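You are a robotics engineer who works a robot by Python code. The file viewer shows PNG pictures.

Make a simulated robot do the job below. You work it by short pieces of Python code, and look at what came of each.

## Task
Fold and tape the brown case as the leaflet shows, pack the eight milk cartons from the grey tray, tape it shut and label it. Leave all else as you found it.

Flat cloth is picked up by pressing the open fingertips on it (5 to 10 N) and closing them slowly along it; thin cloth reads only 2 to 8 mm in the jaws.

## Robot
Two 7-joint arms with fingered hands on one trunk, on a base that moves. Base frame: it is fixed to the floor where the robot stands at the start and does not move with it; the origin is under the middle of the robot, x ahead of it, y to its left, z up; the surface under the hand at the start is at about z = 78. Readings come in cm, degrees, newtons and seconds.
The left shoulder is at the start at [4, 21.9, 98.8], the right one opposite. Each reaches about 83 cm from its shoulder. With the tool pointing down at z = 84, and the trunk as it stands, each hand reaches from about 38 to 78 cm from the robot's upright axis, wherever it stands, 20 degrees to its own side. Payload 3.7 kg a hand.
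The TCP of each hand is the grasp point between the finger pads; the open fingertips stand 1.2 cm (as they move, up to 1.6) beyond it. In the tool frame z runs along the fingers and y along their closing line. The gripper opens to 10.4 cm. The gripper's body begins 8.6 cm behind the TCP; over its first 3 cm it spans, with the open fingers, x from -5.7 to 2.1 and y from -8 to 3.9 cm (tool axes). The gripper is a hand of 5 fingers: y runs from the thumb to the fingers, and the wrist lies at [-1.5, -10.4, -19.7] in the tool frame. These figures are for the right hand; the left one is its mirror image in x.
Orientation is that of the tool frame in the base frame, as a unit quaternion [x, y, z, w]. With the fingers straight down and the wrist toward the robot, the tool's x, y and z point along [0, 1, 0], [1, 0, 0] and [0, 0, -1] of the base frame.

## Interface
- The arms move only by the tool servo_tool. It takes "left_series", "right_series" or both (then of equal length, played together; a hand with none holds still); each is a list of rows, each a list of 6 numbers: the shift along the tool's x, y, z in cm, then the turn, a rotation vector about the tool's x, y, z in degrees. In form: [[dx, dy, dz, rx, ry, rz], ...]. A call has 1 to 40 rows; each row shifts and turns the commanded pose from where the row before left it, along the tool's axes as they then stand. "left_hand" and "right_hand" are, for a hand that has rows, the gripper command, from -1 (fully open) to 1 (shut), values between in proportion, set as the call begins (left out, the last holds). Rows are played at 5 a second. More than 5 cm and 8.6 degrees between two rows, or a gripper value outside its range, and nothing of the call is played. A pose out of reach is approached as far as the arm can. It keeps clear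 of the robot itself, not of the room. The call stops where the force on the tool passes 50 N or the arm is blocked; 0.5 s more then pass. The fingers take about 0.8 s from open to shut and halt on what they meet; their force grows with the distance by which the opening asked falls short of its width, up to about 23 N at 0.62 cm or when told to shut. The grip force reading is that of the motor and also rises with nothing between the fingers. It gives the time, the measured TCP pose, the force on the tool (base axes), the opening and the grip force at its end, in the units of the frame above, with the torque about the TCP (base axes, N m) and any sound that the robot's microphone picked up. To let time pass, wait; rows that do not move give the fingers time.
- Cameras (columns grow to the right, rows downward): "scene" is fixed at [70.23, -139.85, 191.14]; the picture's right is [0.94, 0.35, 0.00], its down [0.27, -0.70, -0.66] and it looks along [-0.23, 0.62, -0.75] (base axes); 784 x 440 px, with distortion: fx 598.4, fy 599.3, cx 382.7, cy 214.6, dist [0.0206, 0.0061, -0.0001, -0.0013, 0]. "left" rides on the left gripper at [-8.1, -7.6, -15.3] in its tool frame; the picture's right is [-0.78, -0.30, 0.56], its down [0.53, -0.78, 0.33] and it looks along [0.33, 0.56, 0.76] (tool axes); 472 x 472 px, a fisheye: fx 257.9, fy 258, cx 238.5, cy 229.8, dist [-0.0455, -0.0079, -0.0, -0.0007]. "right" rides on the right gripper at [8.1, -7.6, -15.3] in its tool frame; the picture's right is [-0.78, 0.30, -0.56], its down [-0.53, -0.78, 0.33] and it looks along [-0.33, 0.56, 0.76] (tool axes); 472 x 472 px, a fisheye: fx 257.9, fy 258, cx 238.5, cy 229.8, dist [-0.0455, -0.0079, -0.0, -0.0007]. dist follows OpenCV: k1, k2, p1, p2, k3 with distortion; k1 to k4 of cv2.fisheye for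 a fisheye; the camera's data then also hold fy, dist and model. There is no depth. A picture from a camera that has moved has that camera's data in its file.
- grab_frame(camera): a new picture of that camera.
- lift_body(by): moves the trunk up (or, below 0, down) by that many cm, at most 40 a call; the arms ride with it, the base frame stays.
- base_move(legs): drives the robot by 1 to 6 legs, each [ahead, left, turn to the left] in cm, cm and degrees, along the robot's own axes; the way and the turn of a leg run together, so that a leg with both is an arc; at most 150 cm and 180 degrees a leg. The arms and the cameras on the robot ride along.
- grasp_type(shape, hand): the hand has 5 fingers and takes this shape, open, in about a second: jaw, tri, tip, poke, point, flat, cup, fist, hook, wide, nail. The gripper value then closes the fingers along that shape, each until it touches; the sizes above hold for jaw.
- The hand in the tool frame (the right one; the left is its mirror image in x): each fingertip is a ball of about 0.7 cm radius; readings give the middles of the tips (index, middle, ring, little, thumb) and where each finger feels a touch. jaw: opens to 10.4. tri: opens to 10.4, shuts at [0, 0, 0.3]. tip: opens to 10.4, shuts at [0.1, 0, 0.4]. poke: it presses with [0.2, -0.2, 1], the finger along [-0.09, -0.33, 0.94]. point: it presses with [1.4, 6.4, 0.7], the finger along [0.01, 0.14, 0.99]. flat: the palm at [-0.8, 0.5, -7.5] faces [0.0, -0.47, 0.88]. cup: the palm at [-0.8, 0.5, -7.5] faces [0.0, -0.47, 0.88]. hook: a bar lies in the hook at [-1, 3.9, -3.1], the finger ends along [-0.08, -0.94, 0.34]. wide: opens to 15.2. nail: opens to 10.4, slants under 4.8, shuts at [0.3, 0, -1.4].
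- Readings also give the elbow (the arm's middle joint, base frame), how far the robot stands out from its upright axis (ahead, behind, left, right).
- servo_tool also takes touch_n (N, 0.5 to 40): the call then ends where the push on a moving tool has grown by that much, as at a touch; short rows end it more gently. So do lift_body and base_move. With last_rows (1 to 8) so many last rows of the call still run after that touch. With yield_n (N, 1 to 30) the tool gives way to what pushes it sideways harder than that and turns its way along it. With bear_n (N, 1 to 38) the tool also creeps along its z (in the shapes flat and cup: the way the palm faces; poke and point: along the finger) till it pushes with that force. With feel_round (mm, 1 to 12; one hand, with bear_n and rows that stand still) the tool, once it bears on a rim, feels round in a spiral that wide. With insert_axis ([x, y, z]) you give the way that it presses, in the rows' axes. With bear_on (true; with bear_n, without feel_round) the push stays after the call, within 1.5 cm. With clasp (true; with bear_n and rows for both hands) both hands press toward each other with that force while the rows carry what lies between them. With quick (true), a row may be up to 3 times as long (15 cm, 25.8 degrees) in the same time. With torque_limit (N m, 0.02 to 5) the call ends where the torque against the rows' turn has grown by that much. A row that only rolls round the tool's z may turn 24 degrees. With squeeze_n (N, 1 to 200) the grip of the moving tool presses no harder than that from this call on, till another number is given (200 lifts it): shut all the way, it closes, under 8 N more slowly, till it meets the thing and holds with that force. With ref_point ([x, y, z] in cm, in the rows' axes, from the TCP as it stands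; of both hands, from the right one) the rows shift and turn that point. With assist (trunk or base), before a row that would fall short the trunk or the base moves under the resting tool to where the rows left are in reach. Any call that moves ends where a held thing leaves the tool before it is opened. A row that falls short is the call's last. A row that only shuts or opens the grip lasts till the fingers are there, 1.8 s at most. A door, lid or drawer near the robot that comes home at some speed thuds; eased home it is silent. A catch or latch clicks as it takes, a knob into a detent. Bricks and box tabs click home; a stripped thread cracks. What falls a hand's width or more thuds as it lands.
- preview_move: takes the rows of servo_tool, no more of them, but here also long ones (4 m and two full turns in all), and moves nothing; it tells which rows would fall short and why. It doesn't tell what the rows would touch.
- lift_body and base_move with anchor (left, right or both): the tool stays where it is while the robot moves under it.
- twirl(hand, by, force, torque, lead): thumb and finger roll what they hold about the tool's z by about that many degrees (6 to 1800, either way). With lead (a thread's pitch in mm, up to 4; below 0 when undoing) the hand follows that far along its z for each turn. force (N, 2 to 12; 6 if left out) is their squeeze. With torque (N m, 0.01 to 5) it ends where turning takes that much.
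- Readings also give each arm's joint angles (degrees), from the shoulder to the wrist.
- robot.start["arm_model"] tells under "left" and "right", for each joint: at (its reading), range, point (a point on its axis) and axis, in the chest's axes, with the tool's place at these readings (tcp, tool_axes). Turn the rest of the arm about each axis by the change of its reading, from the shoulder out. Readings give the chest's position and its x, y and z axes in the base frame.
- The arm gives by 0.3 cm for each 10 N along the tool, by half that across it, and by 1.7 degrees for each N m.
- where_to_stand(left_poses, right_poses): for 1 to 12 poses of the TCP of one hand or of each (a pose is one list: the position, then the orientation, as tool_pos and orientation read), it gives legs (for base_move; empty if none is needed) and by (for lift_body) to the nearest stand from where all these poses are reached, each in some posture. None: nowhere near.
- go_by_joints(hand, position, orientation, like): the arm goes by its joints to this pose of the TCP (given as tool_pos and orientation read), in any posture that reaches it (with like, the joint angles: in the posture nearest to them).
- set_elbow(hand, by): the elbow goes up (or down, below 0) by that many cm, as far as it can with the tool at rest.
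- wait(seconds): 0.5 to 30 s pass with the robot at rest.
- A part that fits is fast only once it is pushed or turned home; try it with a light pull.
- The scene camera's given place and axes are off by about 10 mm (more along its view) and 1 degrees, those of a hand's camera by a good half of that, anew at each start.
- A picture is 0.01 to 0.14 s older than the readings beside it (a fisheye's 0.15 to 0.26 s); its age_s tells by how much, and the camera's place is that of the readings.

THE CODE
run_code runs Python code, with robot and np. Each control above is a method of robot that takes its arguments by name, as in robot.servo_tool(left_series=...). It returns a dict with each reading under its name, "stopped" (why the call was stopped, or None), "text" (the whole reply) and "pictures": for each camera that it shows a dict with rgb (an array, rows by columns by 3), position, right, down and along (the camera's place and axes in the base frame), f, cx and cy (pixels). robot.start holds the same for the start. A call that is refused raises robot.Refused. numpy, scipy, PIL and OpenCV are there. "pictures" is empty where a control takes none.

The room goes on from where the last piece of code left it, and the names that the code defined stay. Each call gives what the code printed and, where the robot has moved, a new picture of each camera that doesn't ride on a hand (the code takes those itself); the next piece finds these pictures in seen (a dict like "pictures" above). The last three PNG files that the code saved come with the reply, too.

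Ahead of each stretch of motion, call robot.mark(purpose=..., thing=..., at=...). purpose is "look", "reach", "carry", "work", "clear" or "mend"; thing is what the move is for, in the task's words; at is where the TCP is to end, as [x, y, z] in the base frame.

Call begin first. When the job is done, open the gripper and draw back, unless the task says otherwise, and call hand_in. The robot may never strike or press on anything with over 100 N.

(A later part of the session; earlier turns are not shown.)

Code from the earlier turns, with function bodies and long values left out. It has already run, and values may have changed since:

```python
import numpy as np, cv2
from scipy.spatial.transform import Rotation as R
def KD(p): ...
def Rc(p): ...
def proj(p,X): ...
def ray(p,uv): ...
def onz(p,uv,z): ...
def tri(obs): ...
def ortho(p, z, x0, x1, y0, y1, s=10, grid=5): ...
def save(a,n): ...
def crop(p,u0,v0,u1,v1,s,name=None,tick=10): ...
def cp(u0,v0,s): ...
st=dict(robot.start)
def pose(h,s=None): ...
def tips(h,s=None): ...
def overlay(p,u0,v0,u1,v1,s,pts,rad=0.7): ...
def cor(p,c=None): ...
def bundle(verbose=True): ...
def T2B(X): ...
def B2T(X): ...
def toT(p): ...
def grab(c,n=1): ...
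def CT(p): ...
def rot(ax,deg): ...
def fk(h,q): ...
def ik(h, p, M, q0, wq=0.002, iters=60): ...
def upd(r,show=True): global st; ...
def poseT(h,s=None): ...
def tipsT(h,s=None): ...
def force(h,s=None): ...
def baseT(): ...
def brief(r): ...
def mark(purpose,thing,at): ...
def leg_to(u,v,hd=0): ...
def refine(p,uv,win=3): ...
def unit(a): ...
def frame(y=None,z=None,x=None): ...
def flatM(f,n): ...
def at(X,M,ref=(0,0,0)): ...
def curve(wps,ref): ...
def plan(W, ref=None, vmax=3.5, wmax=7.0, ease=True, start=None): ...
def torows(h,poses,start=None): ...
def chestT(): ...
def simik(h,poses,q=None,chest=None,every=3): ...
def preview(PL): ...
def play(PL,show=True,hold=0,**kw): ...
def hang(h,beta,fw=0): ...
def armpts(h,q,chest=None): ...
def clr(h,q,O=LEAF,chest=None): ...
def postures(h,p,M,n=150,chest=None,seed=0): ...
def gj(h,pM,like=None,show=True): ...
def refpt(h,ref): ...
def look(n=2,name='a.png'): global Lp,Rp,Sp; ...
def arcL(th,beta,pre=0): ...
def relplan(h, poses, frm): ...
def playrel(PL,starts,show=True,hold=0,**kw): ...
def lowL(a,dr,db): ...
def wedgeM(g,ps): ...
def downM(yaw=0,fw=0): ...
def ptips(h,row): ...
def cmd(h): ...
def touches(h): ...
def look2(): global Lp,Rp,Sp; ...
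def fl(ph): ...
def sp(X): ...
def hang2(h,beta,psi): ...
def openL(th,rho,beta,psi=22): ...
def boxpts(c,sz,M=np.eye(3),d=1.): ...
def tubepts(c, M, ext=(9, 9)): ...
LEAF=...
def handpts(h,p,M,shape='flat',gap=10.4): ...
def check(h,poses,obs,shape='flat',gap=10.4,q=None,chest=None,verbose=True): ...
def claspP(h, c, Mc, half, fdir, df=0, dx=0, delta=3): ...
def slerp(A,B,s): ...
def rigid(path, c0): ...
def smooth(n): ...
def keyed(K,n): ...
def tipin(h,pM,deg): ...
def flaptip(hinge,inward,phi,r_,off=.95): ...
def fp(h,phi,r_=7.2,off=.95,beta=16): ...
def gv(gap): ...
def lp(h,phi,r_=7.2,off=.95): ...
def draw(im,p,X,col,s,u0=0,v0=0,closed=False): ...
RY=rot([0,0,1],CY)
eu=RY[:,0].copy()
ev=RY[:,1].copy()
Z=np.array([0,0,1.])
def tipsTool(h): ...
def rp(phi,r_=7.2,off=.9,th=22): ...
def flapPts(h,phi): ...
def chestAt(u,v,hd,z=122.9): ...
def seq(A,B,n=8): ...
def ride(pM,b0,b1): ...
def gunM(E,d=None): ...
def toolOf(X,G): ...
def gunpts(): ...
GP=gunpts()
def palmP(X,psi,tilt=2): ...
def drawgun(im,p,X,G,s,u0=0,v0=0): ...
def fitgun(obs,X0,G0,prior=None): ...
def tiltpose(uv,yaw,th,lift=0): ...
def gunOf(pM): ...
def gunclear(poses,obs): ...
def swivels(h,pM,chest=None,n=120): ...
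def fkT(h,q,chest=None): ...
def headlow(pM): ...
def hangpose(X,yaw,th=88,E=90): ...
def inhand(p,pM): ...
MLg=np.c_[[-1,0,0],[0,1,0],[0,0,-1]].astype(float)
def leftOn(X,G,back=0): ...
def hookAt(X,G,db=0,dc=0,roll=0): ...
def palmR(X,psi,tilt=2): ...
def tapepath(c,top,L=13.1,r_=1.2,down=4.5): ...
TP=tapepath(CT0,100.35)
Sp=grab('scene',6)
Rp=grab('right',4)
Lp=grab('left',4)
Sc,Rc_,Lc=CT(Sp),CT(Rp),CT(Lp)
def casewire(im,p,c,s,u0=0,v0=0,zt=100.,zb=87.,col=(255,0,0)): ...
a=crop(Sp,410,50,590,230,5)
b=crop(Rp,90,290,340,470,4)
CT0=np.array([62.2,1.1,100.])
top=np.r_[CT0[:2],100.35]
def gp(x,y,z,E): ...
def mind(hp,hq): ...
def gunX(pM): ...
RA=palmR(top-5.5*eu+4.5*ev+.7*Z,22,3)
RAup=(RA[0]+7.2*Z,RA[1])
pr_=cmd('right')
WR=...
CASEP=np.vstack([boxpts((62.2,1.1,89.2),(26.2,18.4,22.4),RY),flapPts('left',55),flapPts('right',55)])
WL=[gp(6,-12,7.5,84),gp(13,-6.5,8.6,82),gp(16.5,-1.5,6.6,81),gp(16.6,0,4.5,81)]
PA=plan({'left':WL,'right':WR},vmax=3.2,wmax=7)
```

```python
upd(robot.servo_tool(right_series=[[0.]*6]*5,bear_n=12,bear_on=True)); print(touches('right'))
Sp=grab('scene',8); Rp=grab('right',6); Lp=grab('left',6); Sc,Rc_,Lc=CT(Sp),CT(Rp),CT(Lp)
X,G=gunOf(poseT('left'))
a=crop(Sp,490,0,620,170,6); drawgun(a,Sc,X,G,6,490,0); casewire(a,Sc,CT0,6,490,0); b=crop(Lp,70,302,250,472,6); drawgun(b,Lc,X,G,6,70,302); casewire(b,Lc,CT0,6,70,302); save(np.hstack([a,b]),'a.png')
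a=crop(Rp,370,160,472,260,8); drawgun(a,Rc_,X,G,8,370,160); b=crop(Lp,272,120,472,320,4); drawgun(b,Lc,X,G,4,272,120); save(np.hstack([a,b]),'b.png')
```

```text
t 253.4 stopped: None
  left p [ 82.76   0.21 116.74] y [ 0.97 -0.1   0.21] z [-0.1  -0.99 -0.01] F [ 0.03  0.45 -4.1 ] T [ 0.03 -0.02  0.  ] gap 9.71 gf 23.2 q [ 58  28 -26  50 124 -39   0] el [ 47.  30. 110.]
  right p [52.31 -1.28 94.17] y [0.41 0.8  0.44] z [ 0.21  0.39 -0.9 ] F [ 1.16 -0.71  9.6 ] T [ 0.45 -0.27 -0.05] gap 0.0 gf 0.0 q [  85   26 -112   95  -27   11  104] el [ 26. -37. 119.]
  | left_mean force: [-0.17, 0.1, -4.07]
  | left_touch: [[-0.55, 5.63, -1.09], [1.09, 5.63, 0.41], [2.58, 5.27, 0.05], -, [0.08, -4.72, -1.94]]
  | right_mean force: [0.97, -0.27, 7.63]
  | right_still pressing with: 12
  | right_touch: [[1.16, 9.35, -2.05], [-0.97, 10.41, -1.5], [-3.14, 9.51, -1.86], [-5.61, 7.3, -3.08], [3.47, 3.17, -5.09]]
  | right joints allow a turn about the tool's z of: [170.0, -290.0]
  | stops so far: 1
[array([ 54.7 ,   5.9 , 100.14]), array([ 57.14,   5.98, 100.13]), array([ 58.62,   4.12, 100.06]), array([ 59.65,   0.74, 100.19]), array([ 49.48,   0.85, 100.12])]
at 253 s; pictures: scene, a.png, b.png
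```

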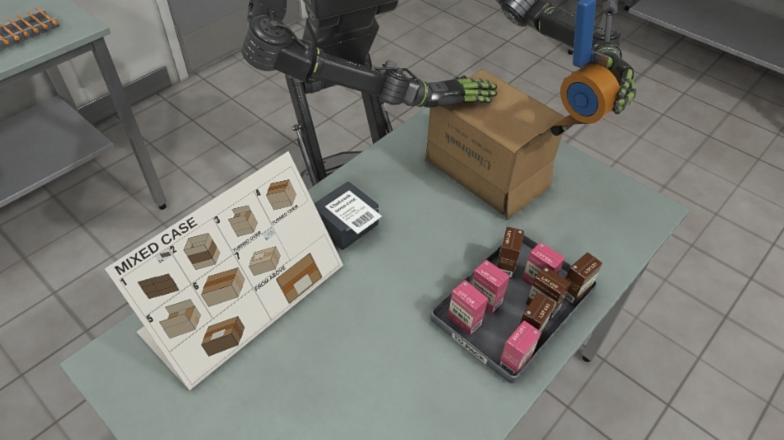

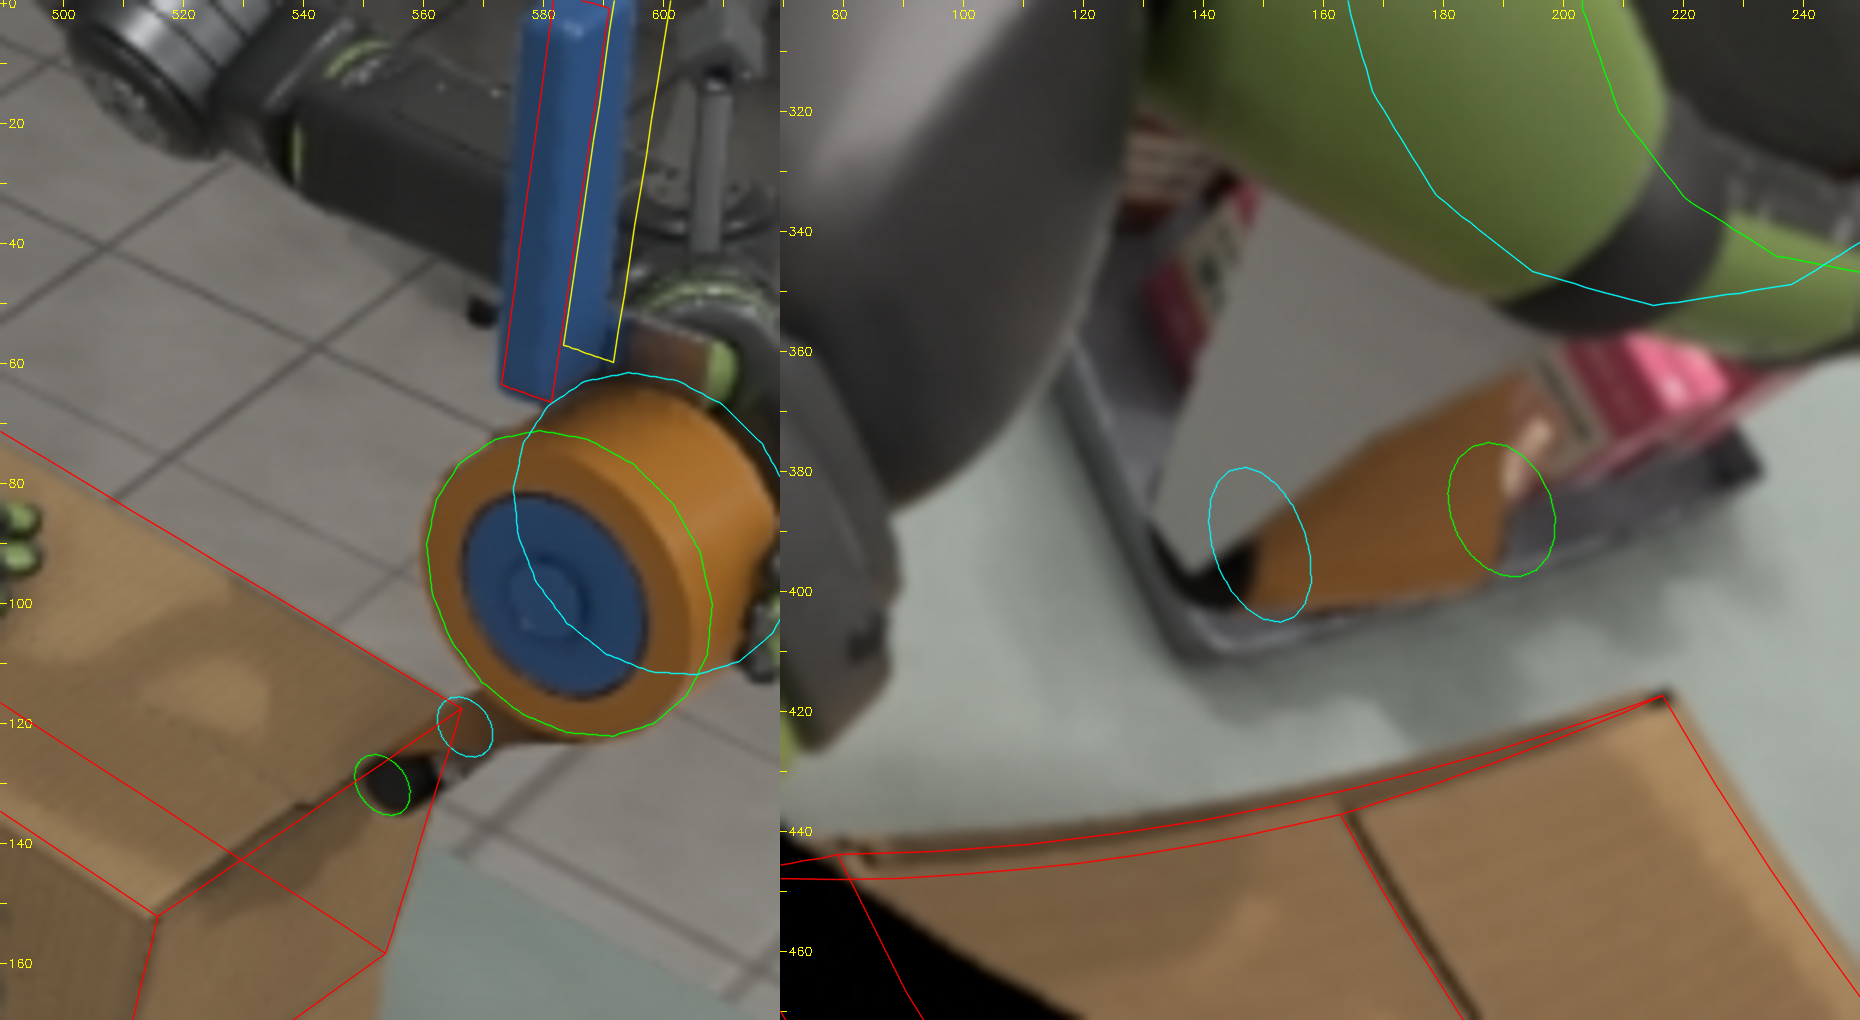

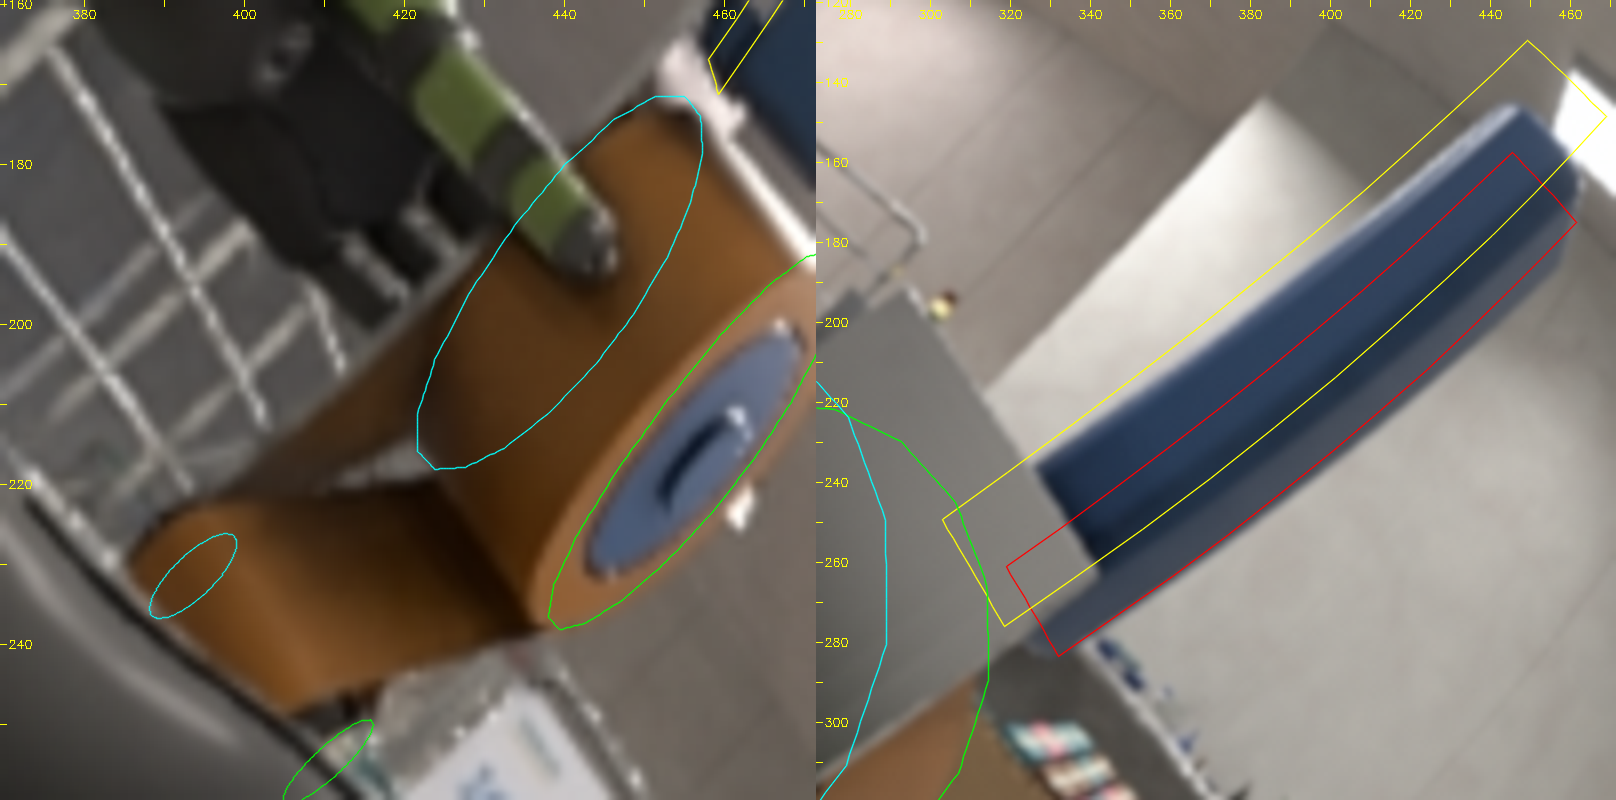

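```python
obs=[(Sc,'roller',(554.8,130.3)),(Sc,'disc',(581.5,98.5)),(Sc,'tailc',(586,2)),(Lc,'rollerB',(140,391)),(Lc,'roller',(181.5,387.5)),(Lc,(28.9,3.3,1.3),(454,153))]
Xg,Gg,f=fitgun(obs,X,G); print(Xg,Gg,f)
pl=cmd('left'); GOFF=(Gg.T@(pl[0]-Xg),Gg.T@pl[1]); print(GOFF[0],np.degrees(R.from_matrix(MLg.T@GOFF[1]).as_rotvec()))
print('seam',onz(Lc,[(163,435.5),(184,469)],100.15),onz(Sc,[(540,133.5)],100.15))
print('corners',onz(Lc,[(217.5,416),(78,441)],100.),onz(Sc,[(515.5,152)],100.))
print('in the case frame',(onz(Lc,[(163,435.5),(184,469),(217.5,416),(78,441)],100.1)-top)@RY)
a=crop(Sp,490,0,620,170,6); drawgun(a,Sc,Xg,Gg,6,490,0); b=crop(Lp,70,302,250,472,6); drawgun(b,Lc,Xg,Gg,6,70,302); save(np.hstack([a,b]),'a.png')
```

```text
[ 79.07   0.32 104.83] [[-0.17  0.98  0.11]
 [-0.05 -0.12  0.99]
 [ 0.98  0.16  0.07]] [ 0.1  0.   0.5 -0.1  2.3 -2.1 -0.6 -0.1  0.9  0.2 -0.7  1.6]
[11.01  5.42  0.97] [-0.66 -3.06  2.66]
seam [[ 74.92  -0.32 100.15]
 [ 70.5   -0.04 100.15]] [[ 74.8   -0.32 100.15]]
corners [[ 74.43  -9.49 100.  ]
 [ 76.33   8.88 100.  ]] [[ 74.25  -9.15 100.  ]]
in the case frame [[12.8  -0.25 -0.25]
 [ 8.36 -0.39 -0.25]
 [13.17 -9.28 -0.25]
 [13.33  9.1  -0.25]]
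at 253 s; pictures: scene, a.png
```

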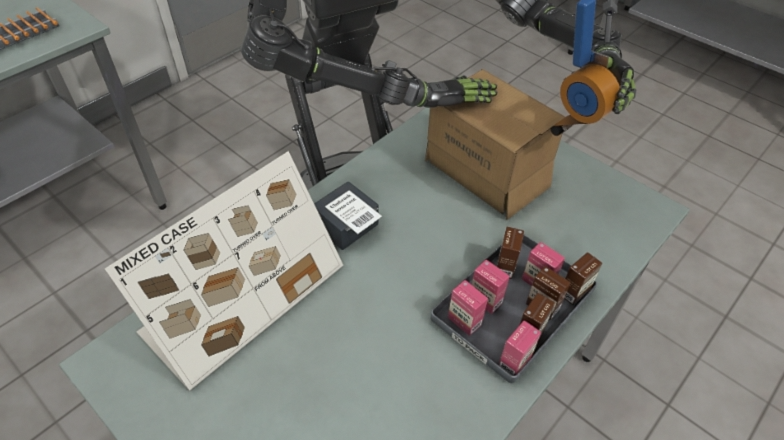

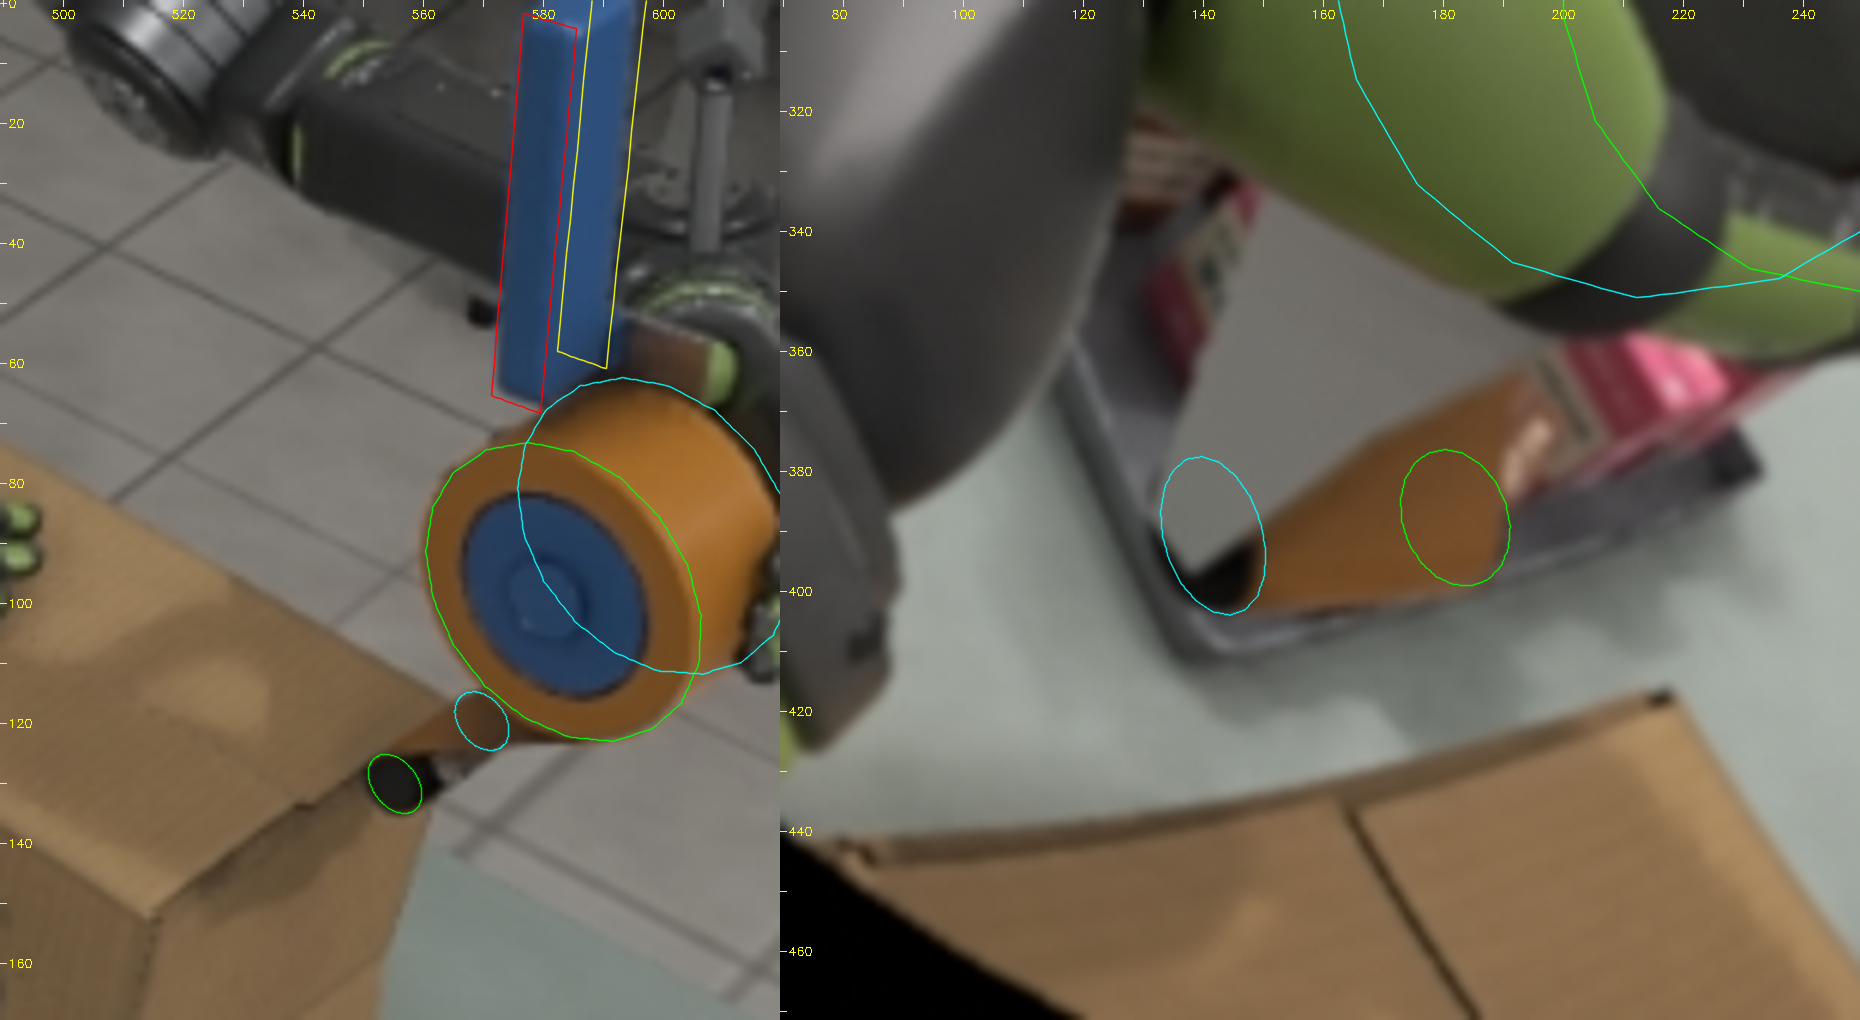

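```python
top=np.r_[(CT0+.1*eu-.22*ev)[:2],100.15]
PA=plan({'left':[gp(16.3,0,0,82),gp(15.4,0,-5,83)]},vmax=2.5)
check('left',PA['left'],{'case':boxpts((62.3,.9,89.1),(26.2,18.4,22.2),RY)},'jaw',10)
mark('reach','far wall of the case, with the tape gun',gp(14.3,0,-5,83)[0])
play(PA,show=False); print(st['stopped'])
if not st['stopped']:
    play({'left':[gp(x,0,-5,83) for x in(15.1,14.85,14.65,14.5,14.35,14.2,14.05,13.9,13.75,13.6)]},touch_n=4)
    print((gunOf(poseT('left'))[0]-top)@RY)
def tlook():
    global Sp,Rp,Lp,Sc,Rc_,Lc
    Sp=grab('scene',6); Rp=grab('right',3); Lp=grab('left',4); Sc,Rc_,Lc=CT(Sp),CT(Rp),CT(Lp)
    save(np.hstack([crop(Sp,410,30,620,230,4),crop(Lp,60,272,300,472,4)]),'a.png')
tlook()
```

```text
left n 6 ik err 0.0 margin 34 q [ 50  21 -17  41 130 -44 -17] el [ 45.  27. 105.] {'hand-case': (2.4, 5)}
None
t 257.5 stopped: stopped in row 9 (left hand): the force on the tool changed by as much as was asked; the commanded pose now lies on the row's line, as far along as the tool got
  left p [ 80.28   0.26 106.91] y [ 0.98 -0.08  0.18] z [-0.09 -0.99  0.05] F [ 2.95  0.47 -4.  ] T [-0.03 -0.38  0.06] gap 9.73 gf 23.4 q [ 45  23 -17  50 129 -41 -14] el [ 44.  29. 103.]
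  right p [52.21 -1.17 94.11] y [0.41 0.79 0.45] z [ 0.21  0.4  -0.89] F [ 1.06 -0.21 12.7 ] T [ 0.74 -0.29  0.02] gap 9.61 gf 0.0 q [  84   26 -111   94  -27   12  103] el [ 26. -37. 119.]
  | left_touch: [[-0.61, 5.64, -0.97], [1.02, 5.56, 0.42], [2.54, 5.47, 0.2], [4.0, 4.56, -1.56], [0.14, -4.72, -2.03]]
  | right_still pressing with: 12
  | right_touch: [[1.13, 9.42, -2.01], [-1.02, 10.41, -1.46], [-3.28, 9.47, -1.9], -, [2.4, 0.39, -6.65]]
  | left joints allow a turn about the tool's z of: [20.0, -90.0]
  | heard: rip
  | stops so far: 1
  | stopped in row 9 (left hand): the force on the tool changed by as much as was asked; the commanded pose now lies on the row's line, as far along as the tool got
[14.11  0.17 -4.89]
at 257 s; pictures: scene, a.png
```

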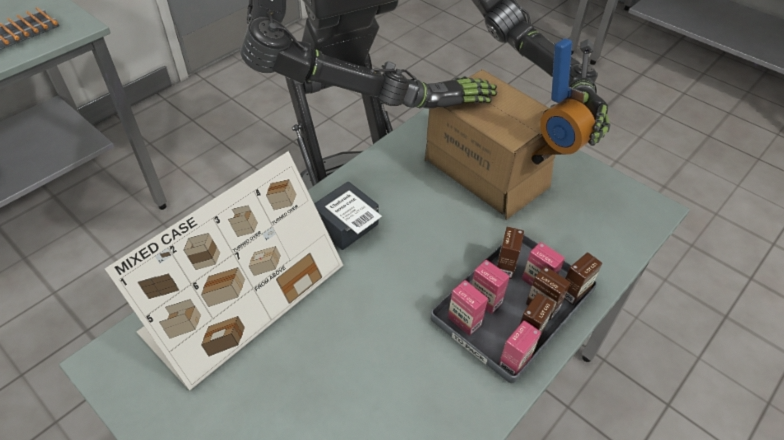

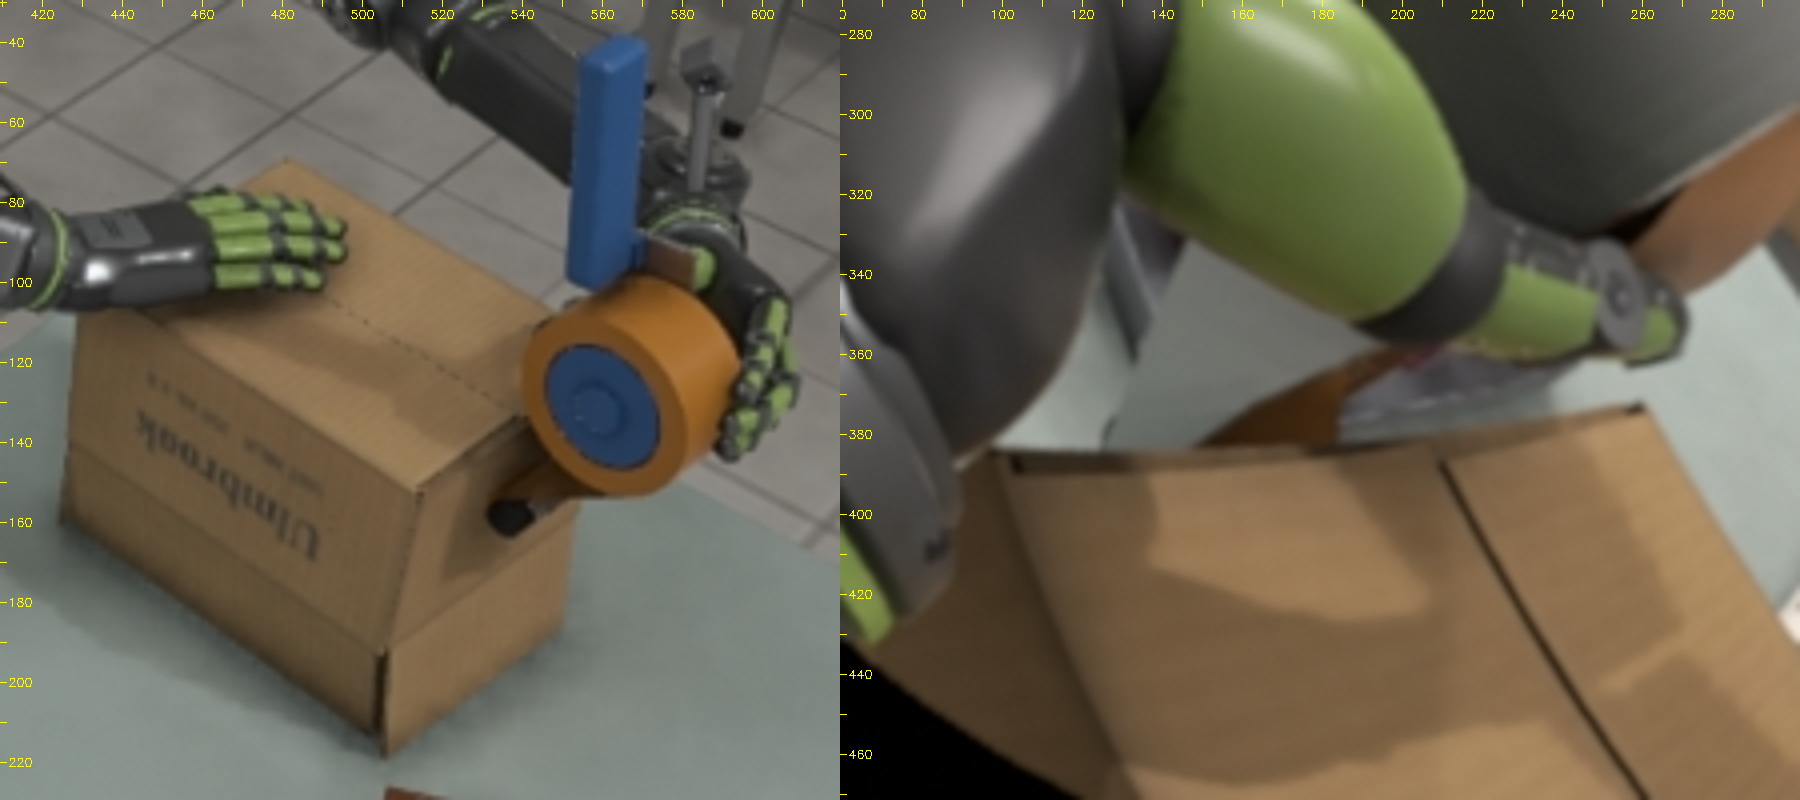

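```python
xc=(gunOf(cmd('left'))[0]-top)@RY; print('commanded',xc)
def gstate():
    X,G=gunOf(poseT('left')); F=force('left')
    print('   roller',((X-top)@RY).round(2),'E %.1f'%np.degrees(np.arctan2(G[2,0],-G[:,0]@eu)),'F less weight',((F+4.15*Z)@RY).round(1),'right',(force('right')@RY).round(1))
mark('work','tape along the bottom seam',gp(xc[0],0,-.8,82)[0])
play({'left':[gp(xc[0]-.05,0,z,83) for z in(-4.6,-3.9,-3.1,-2.3,-1.6,-1.1)]},touch_n=15); gstate(); tlook()
```

```text
commanded [14.    0.01 -4.99]
t 259.6 stopped: None
  left p [ 80.37   0.2  110.5 ] y [ 0.98 -0.08  0.18] z [-0.09 -0.99  0.05] F [ 3.99 -0.72 -4.6 ] T [-0.03 -0.51  0.01] gap 9.74 gf 23.0 q [ 46  26 -20  56 126 -37  -6] el [ 44.  30. 104.]
  right p [52.2  -1.2  94.14] y [0.41 0.79 0.45] z [ 0.21  0.4  -0.89] F [ 0.6 -0.4 12.5] T [ 0.67 -0.38  0.04] gap 9.61 gf 0.1 q [  84   27 -111   94  -27   12  103] el [ 26. -38. 119.]
  | left_touch: [[-0.61, 5.57, -1.0], [1.2, 5.59, 0.4], [2.61, 5.42, -0.03], -, [0.06, -4.67, -2.02]]
  | right_still pressing with: 12
  | right_touch: [[1.26, 9.31, -2.0], [-1.07, 10.36, -1.55], [-3.24, 9.58, -1.9], -, [2.46, 0.33, -6.45]]
  | left joints allow a turn about the tool's z of: [30.0, -90.0]
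  | stops so far: 1
   roller [14.14  0.06 -1.27] E 82.5 F less weight [ 4.  -0.3 -0.4] right [ 0.6 -0.3 12.5]
at 260 s; pictures: scene, a.png
```

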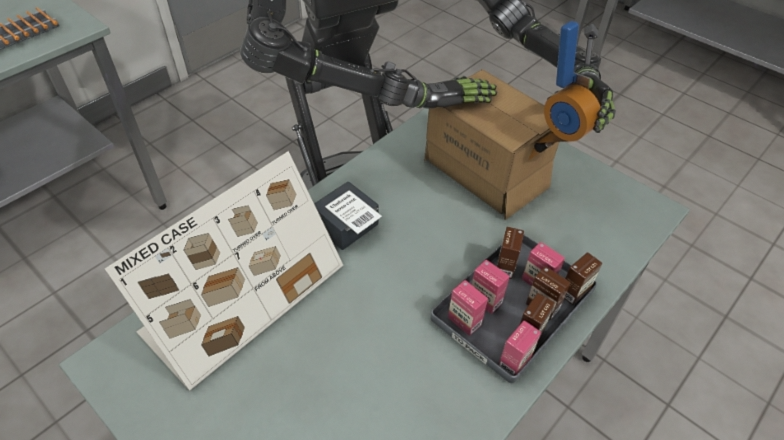

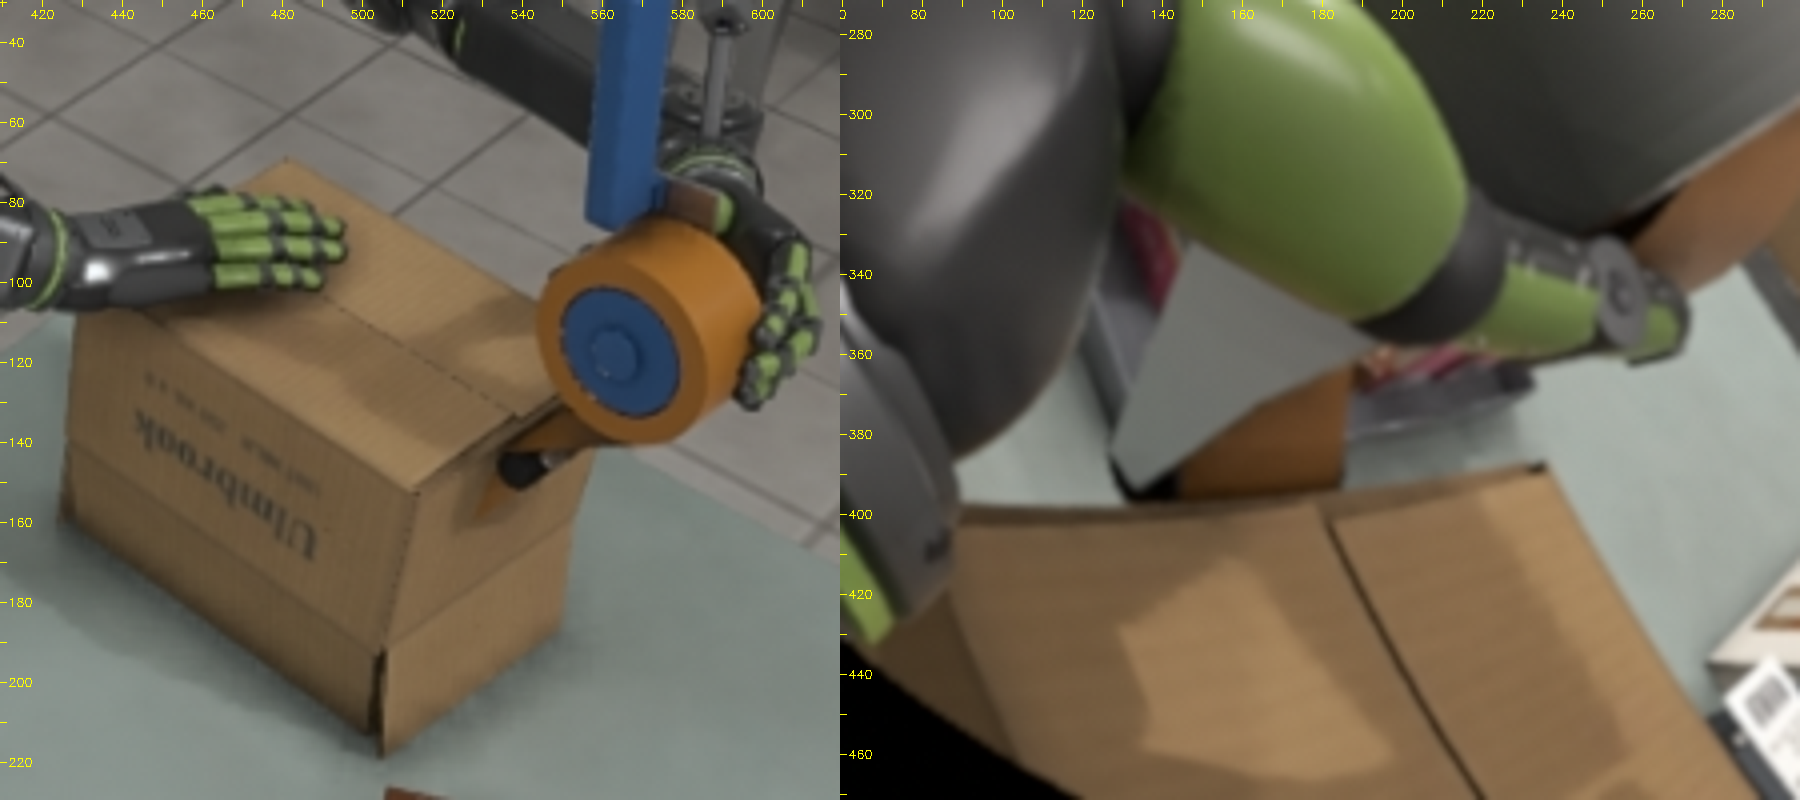

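```python
KP=[(13.95,-.6,82.5),(13.9,0,82),(13.6,.55,81.5),(13.05,.9,81),(12.3,1.,80),(11.2,1.,79),(9.9,1.,77.5),(8.7,1.,76),(8,1.,75)]
mark('work','tape along the bottom seam',gp(8,0,1,75)[0])
play({'left':[gp(x,0,z,E) for x,z,E in KP]},touch_n=14); gstate(); tlook()
```

```text
t 263.7 stopped: None
  left p [ 72.68   0.85 113.49] y [ 0.95 -0.08  0.3 ] z [-0.1  -0.99  0.05] F [-0.58 -0.68  1.9 ] T [ 0.    0.07 -0.03] gap 9.66 gf 22.8 q [ 34  32 -18  81 125 -28  -2] el [ 40.  35. 101.]
  right p [51.9  -1.31 94.05] y [0.41 0.8  0.45] z [ 0.21  0.4  -0.89] F [-3.44  0.19 10.5 ] T [ 0.63 -0.39  0.04] gap 0.0 gf 0.0 q [  83   26 -111   94  -27   12  103] el [ 26. -37. 118.]
  | left_touch: [[-0.58, 5.61, -1.0], [1.13, 5.54, 0.37], [2.49, 5.43, 0.03], -, [-0.23, -4.68, -1.98]]
  | right_still pressing with: 12
  | right_touch: [[1.06, 9.4, -1.95], [-1.06, 10.39, -1.46], [-3.35, 9.4, -1.94], -, [2.26, 0.49, -6.53]]
  | left joints allow a turn about the tool's z of: [70.0, -140.0]
  | heard: rip, rip
  | stops so far: 1
   roller [ 7.88 -0.    1.32] E 75.5 F less weight [-0.5 -0.7  6.1] right [-3.4 -0.1 10.5]
at 264 s; pictures: scene, a.png
```

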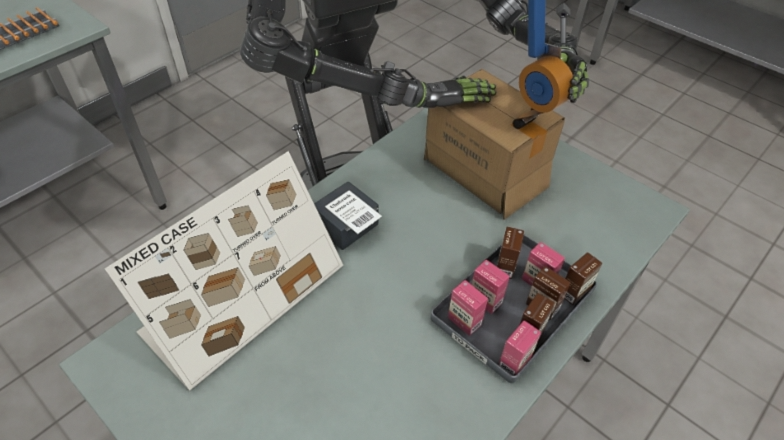

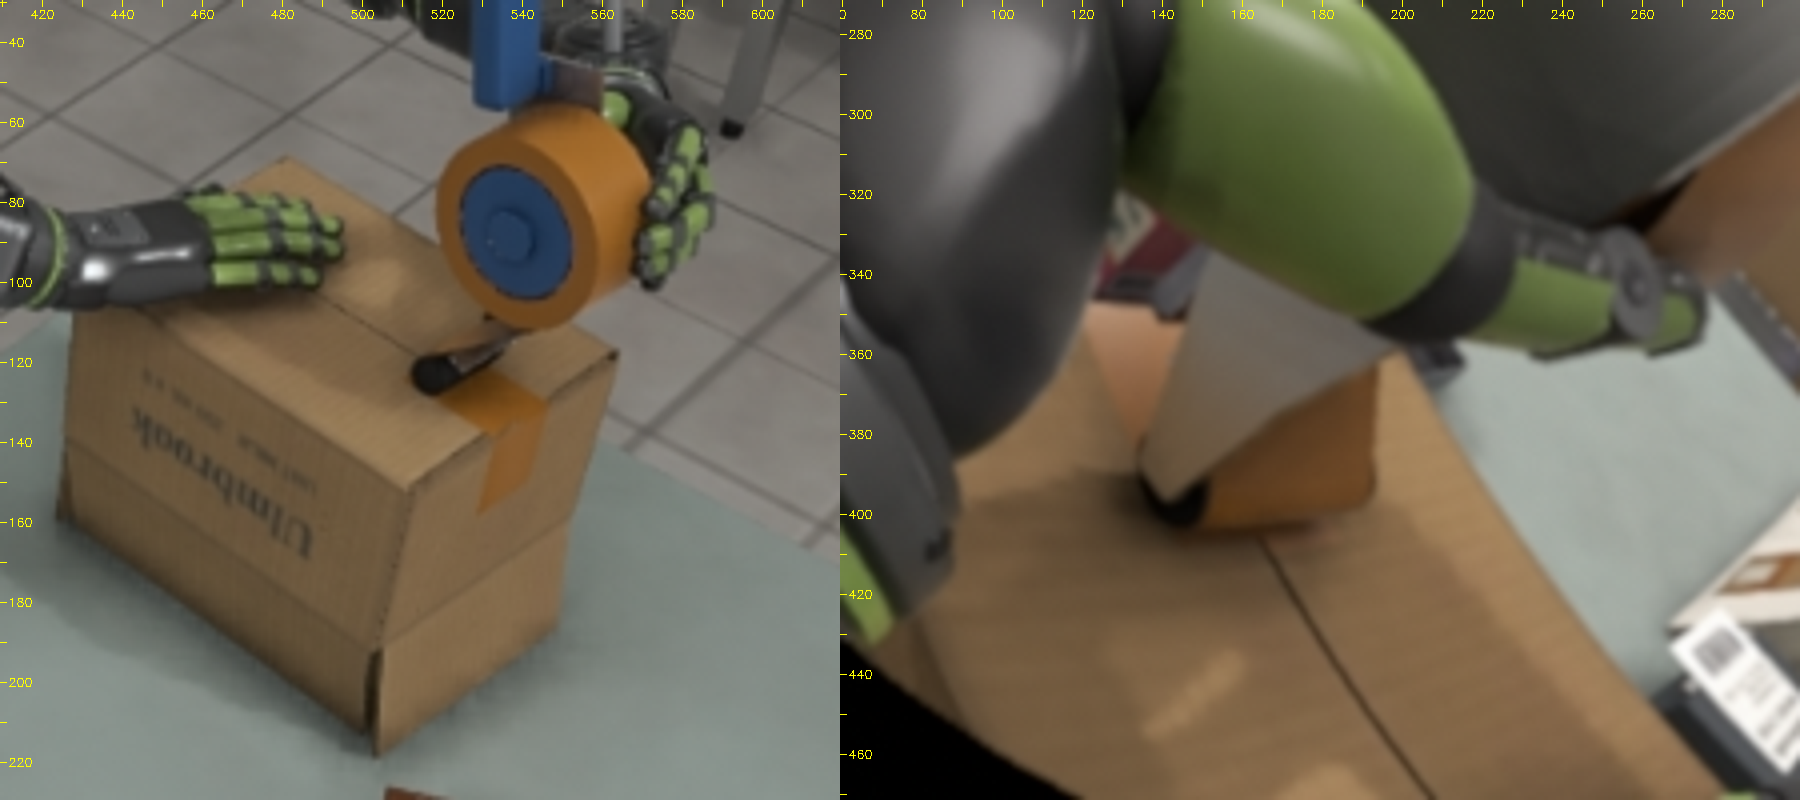

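```python
mark('work','tape along the bottom seam',gp(.8,0,1,66)[0])
play({'left':[gp(x,0,1.0,75-(8-x)*1.25) for x in(7.5,6.5,5.2,3.9,2.6,1.5,.8)]}); gstate(); tlook()
def cframe(P): return ((np.array(P)-top)@RY).round(2)
```

```text
t 265.6 stopped: None
  left p [ 63.37   1.73 113.74] y [ 0.89 -0.07  0.45] z [-0.1  -0.99  0.06] F [ 0.18 -0.68  2.6 ] T [-0.01 -0.07  0.  ] gap 9.65 gf 22.6 q [ 17  33 -11 102 126 -23 -10] el [34. 38. 98.]
  right p [51.94 -1.33 94.07] y [0.41 0.8  0.45] z [ 0.21  0.4  -0.89] F [-1.03  1.41 11.8 ] T [ 0.61 -0.43  0.12] gap 9.6 gf 0.0 q [  83   26 -111   94  -27   12  103] el [ 26. -37. 118.]
  | left_touch: [[-0.6, 5.71, -1.03], [1.03, 5.71, 0.4], [2.48, 5.42, -0.07], -, [-0.08, -4.55, -1.98]]
  | right_still pressing with: 12
  | right_touch: [[1.19, 9.43, -2.04], [-1.11, 10.42, -1.45], [-3.3, 9.49, -1.88], -, [2.5, 0.37, -6.43]]
  | left joints allow a turn about the tool's z of: [150.0, -30.0]
  | heard: rip
  | stops so far: 1
   roller [ 0.57 -0.09  1.33] E 65.8 F less weight [ 0.2 -0.7  6.8] right [-1.2  1.3 11.8]
at 266 s; pictures: scene, a.png
```

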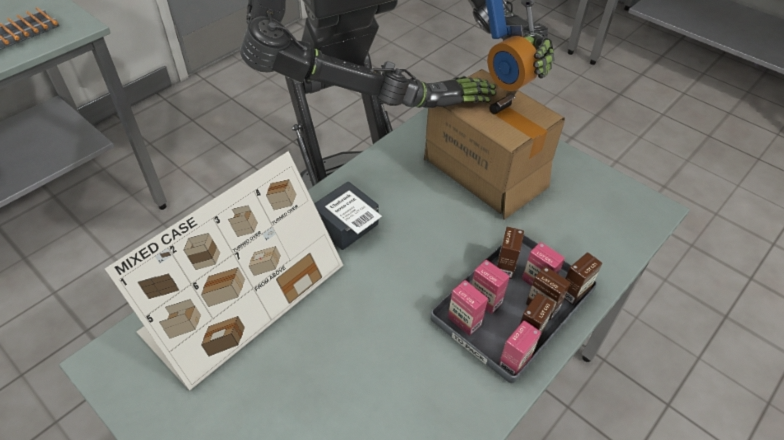

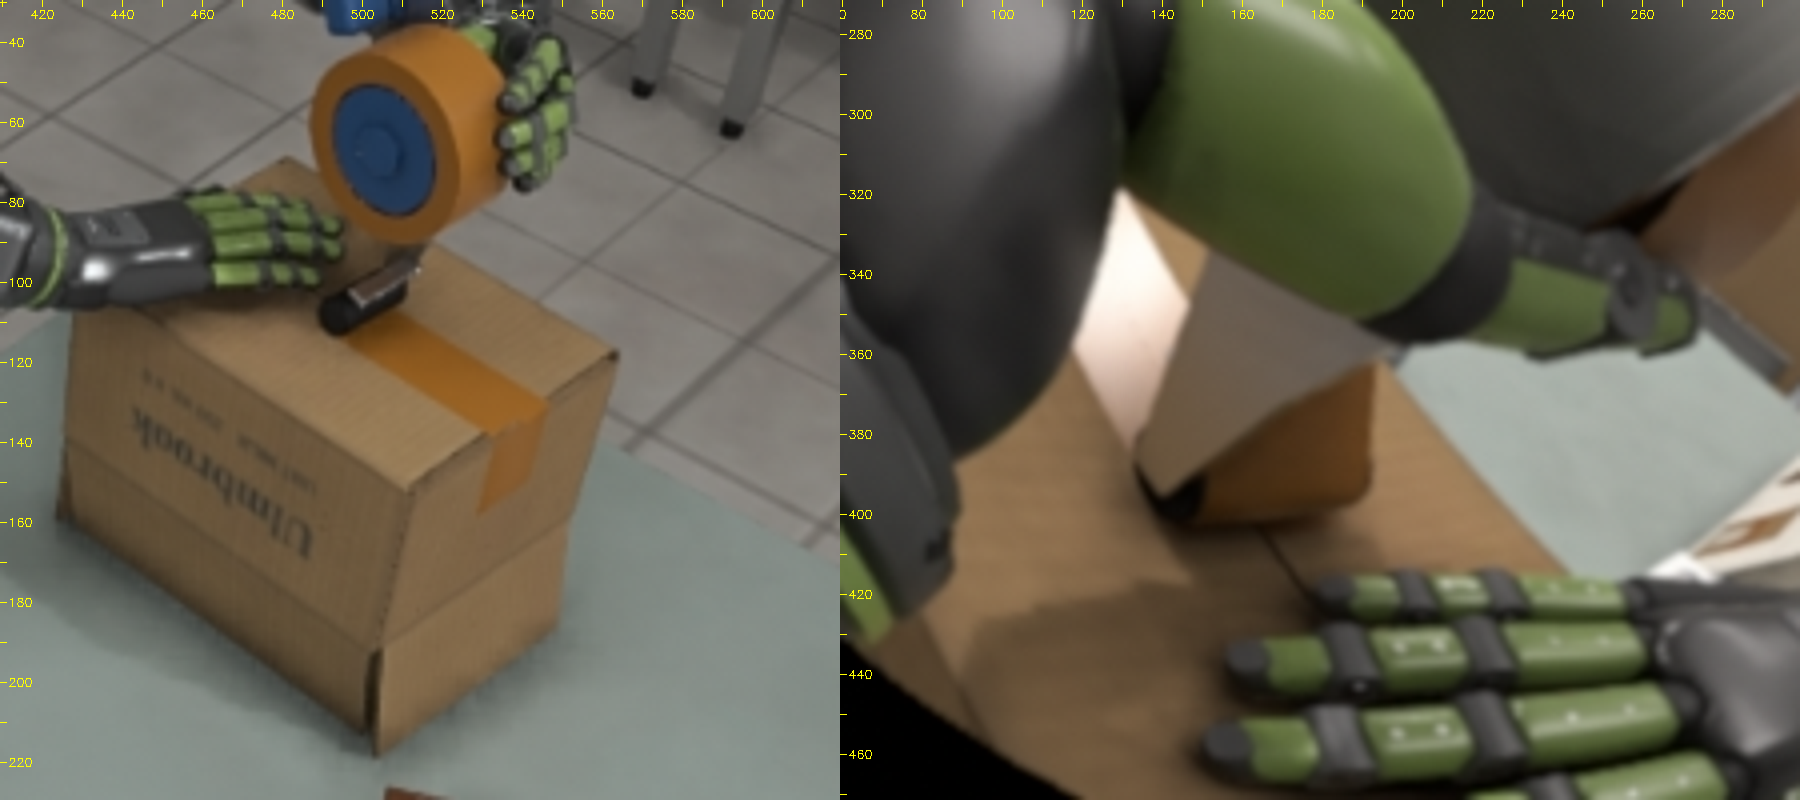

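```python
RB=palmR(top-2.5*eu-4.7*ev+.62*Z,22,9); p0,M0=cmd('right')
W=[(p0+[0,-.6,1.2],M0),(RB[0]+[0,1.5,1.3],slerp(M0,RB[1],.8)),(RB[0]+.35*Z,RB[1])]
PA=plan({'right':W},vmax=2.5); check('right',PA['right'],{'leaf':LEAF,'gun':gunX(poseT('left'))[0]})
mark('work','hold the case down',RB[0])
play(PA,show=False); print(st['stopped'],force('right').round(1))
upd(robot.servo_tool(right_series=[[0.]*6]*5,bear_n=10,bear_on=True)); print([None if x is None else cframe(x) for x in touches('right')])
gstate(); tlook()
crop(Rp,100,80,472,420,3,'b.png')
```

```text
right n 7 ik err 0.0 margin 33 q [  91   32 -114   86  -26   28  104] el [ 24. -39. 122.] {'hand-gun': (0.7, 3)}
None [-0.1 -0.2  0.7]
t 269.1 stopped: None
  left p [ 63.5    1.68 113.66] y [ 0.89 -0.07  0.45] z [-0.1  -0.99  0.06] F [ 0.47 -0.35  3.  ] T [ 0.02 -0.05  0.  ] gap 9.72 gf 23.2 q [ 17  33 -11 102 126 -23 -10] el [34. 38. 98.]
  right p [ 53.88 -11.74  94.78] y [0.43 0.83 0.34] z [ 0.16  0.3  -0.94] F [0.68 0.18 5.8 ] T [ 0.36 -0.19 -0.08] gap 0.0 gf 0.1 q [  89   33 -113   86  -25   27  102] el [ 23. -40. 122.]
  | left_mean force: [0.03, -0.34, 2.47]
  | left_touch: [[-0.66, 5.72, -1.09], [1.0, 5.65, 0.41], [2.47, 5.32, 0.12], -, [-0.08, -4.67, -2.04]]
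  | right_mean force: [-0.21, -0.12, 3.75]
  | right_still pressing with: 10
  | right_touch: [[1.24, 9.59, -2.07], [-0.96, 10.65, -1.74], -, -, -]
  | right joints allow a turn about the tool's z of: [220.0, -360.0]
  | stops so far: 1
[array([-5.22, -5.19, -0.13]), array([-2.76, -4.98, -0.07]), None, None, None]
   roller [ 0.64 -0.11  1.25] E 66.2 F less weight [ 0.5 -0.3  7.2] right [0.7 0.2 5.8]
at 269 s; pictures: scene, a.png, b.png
```

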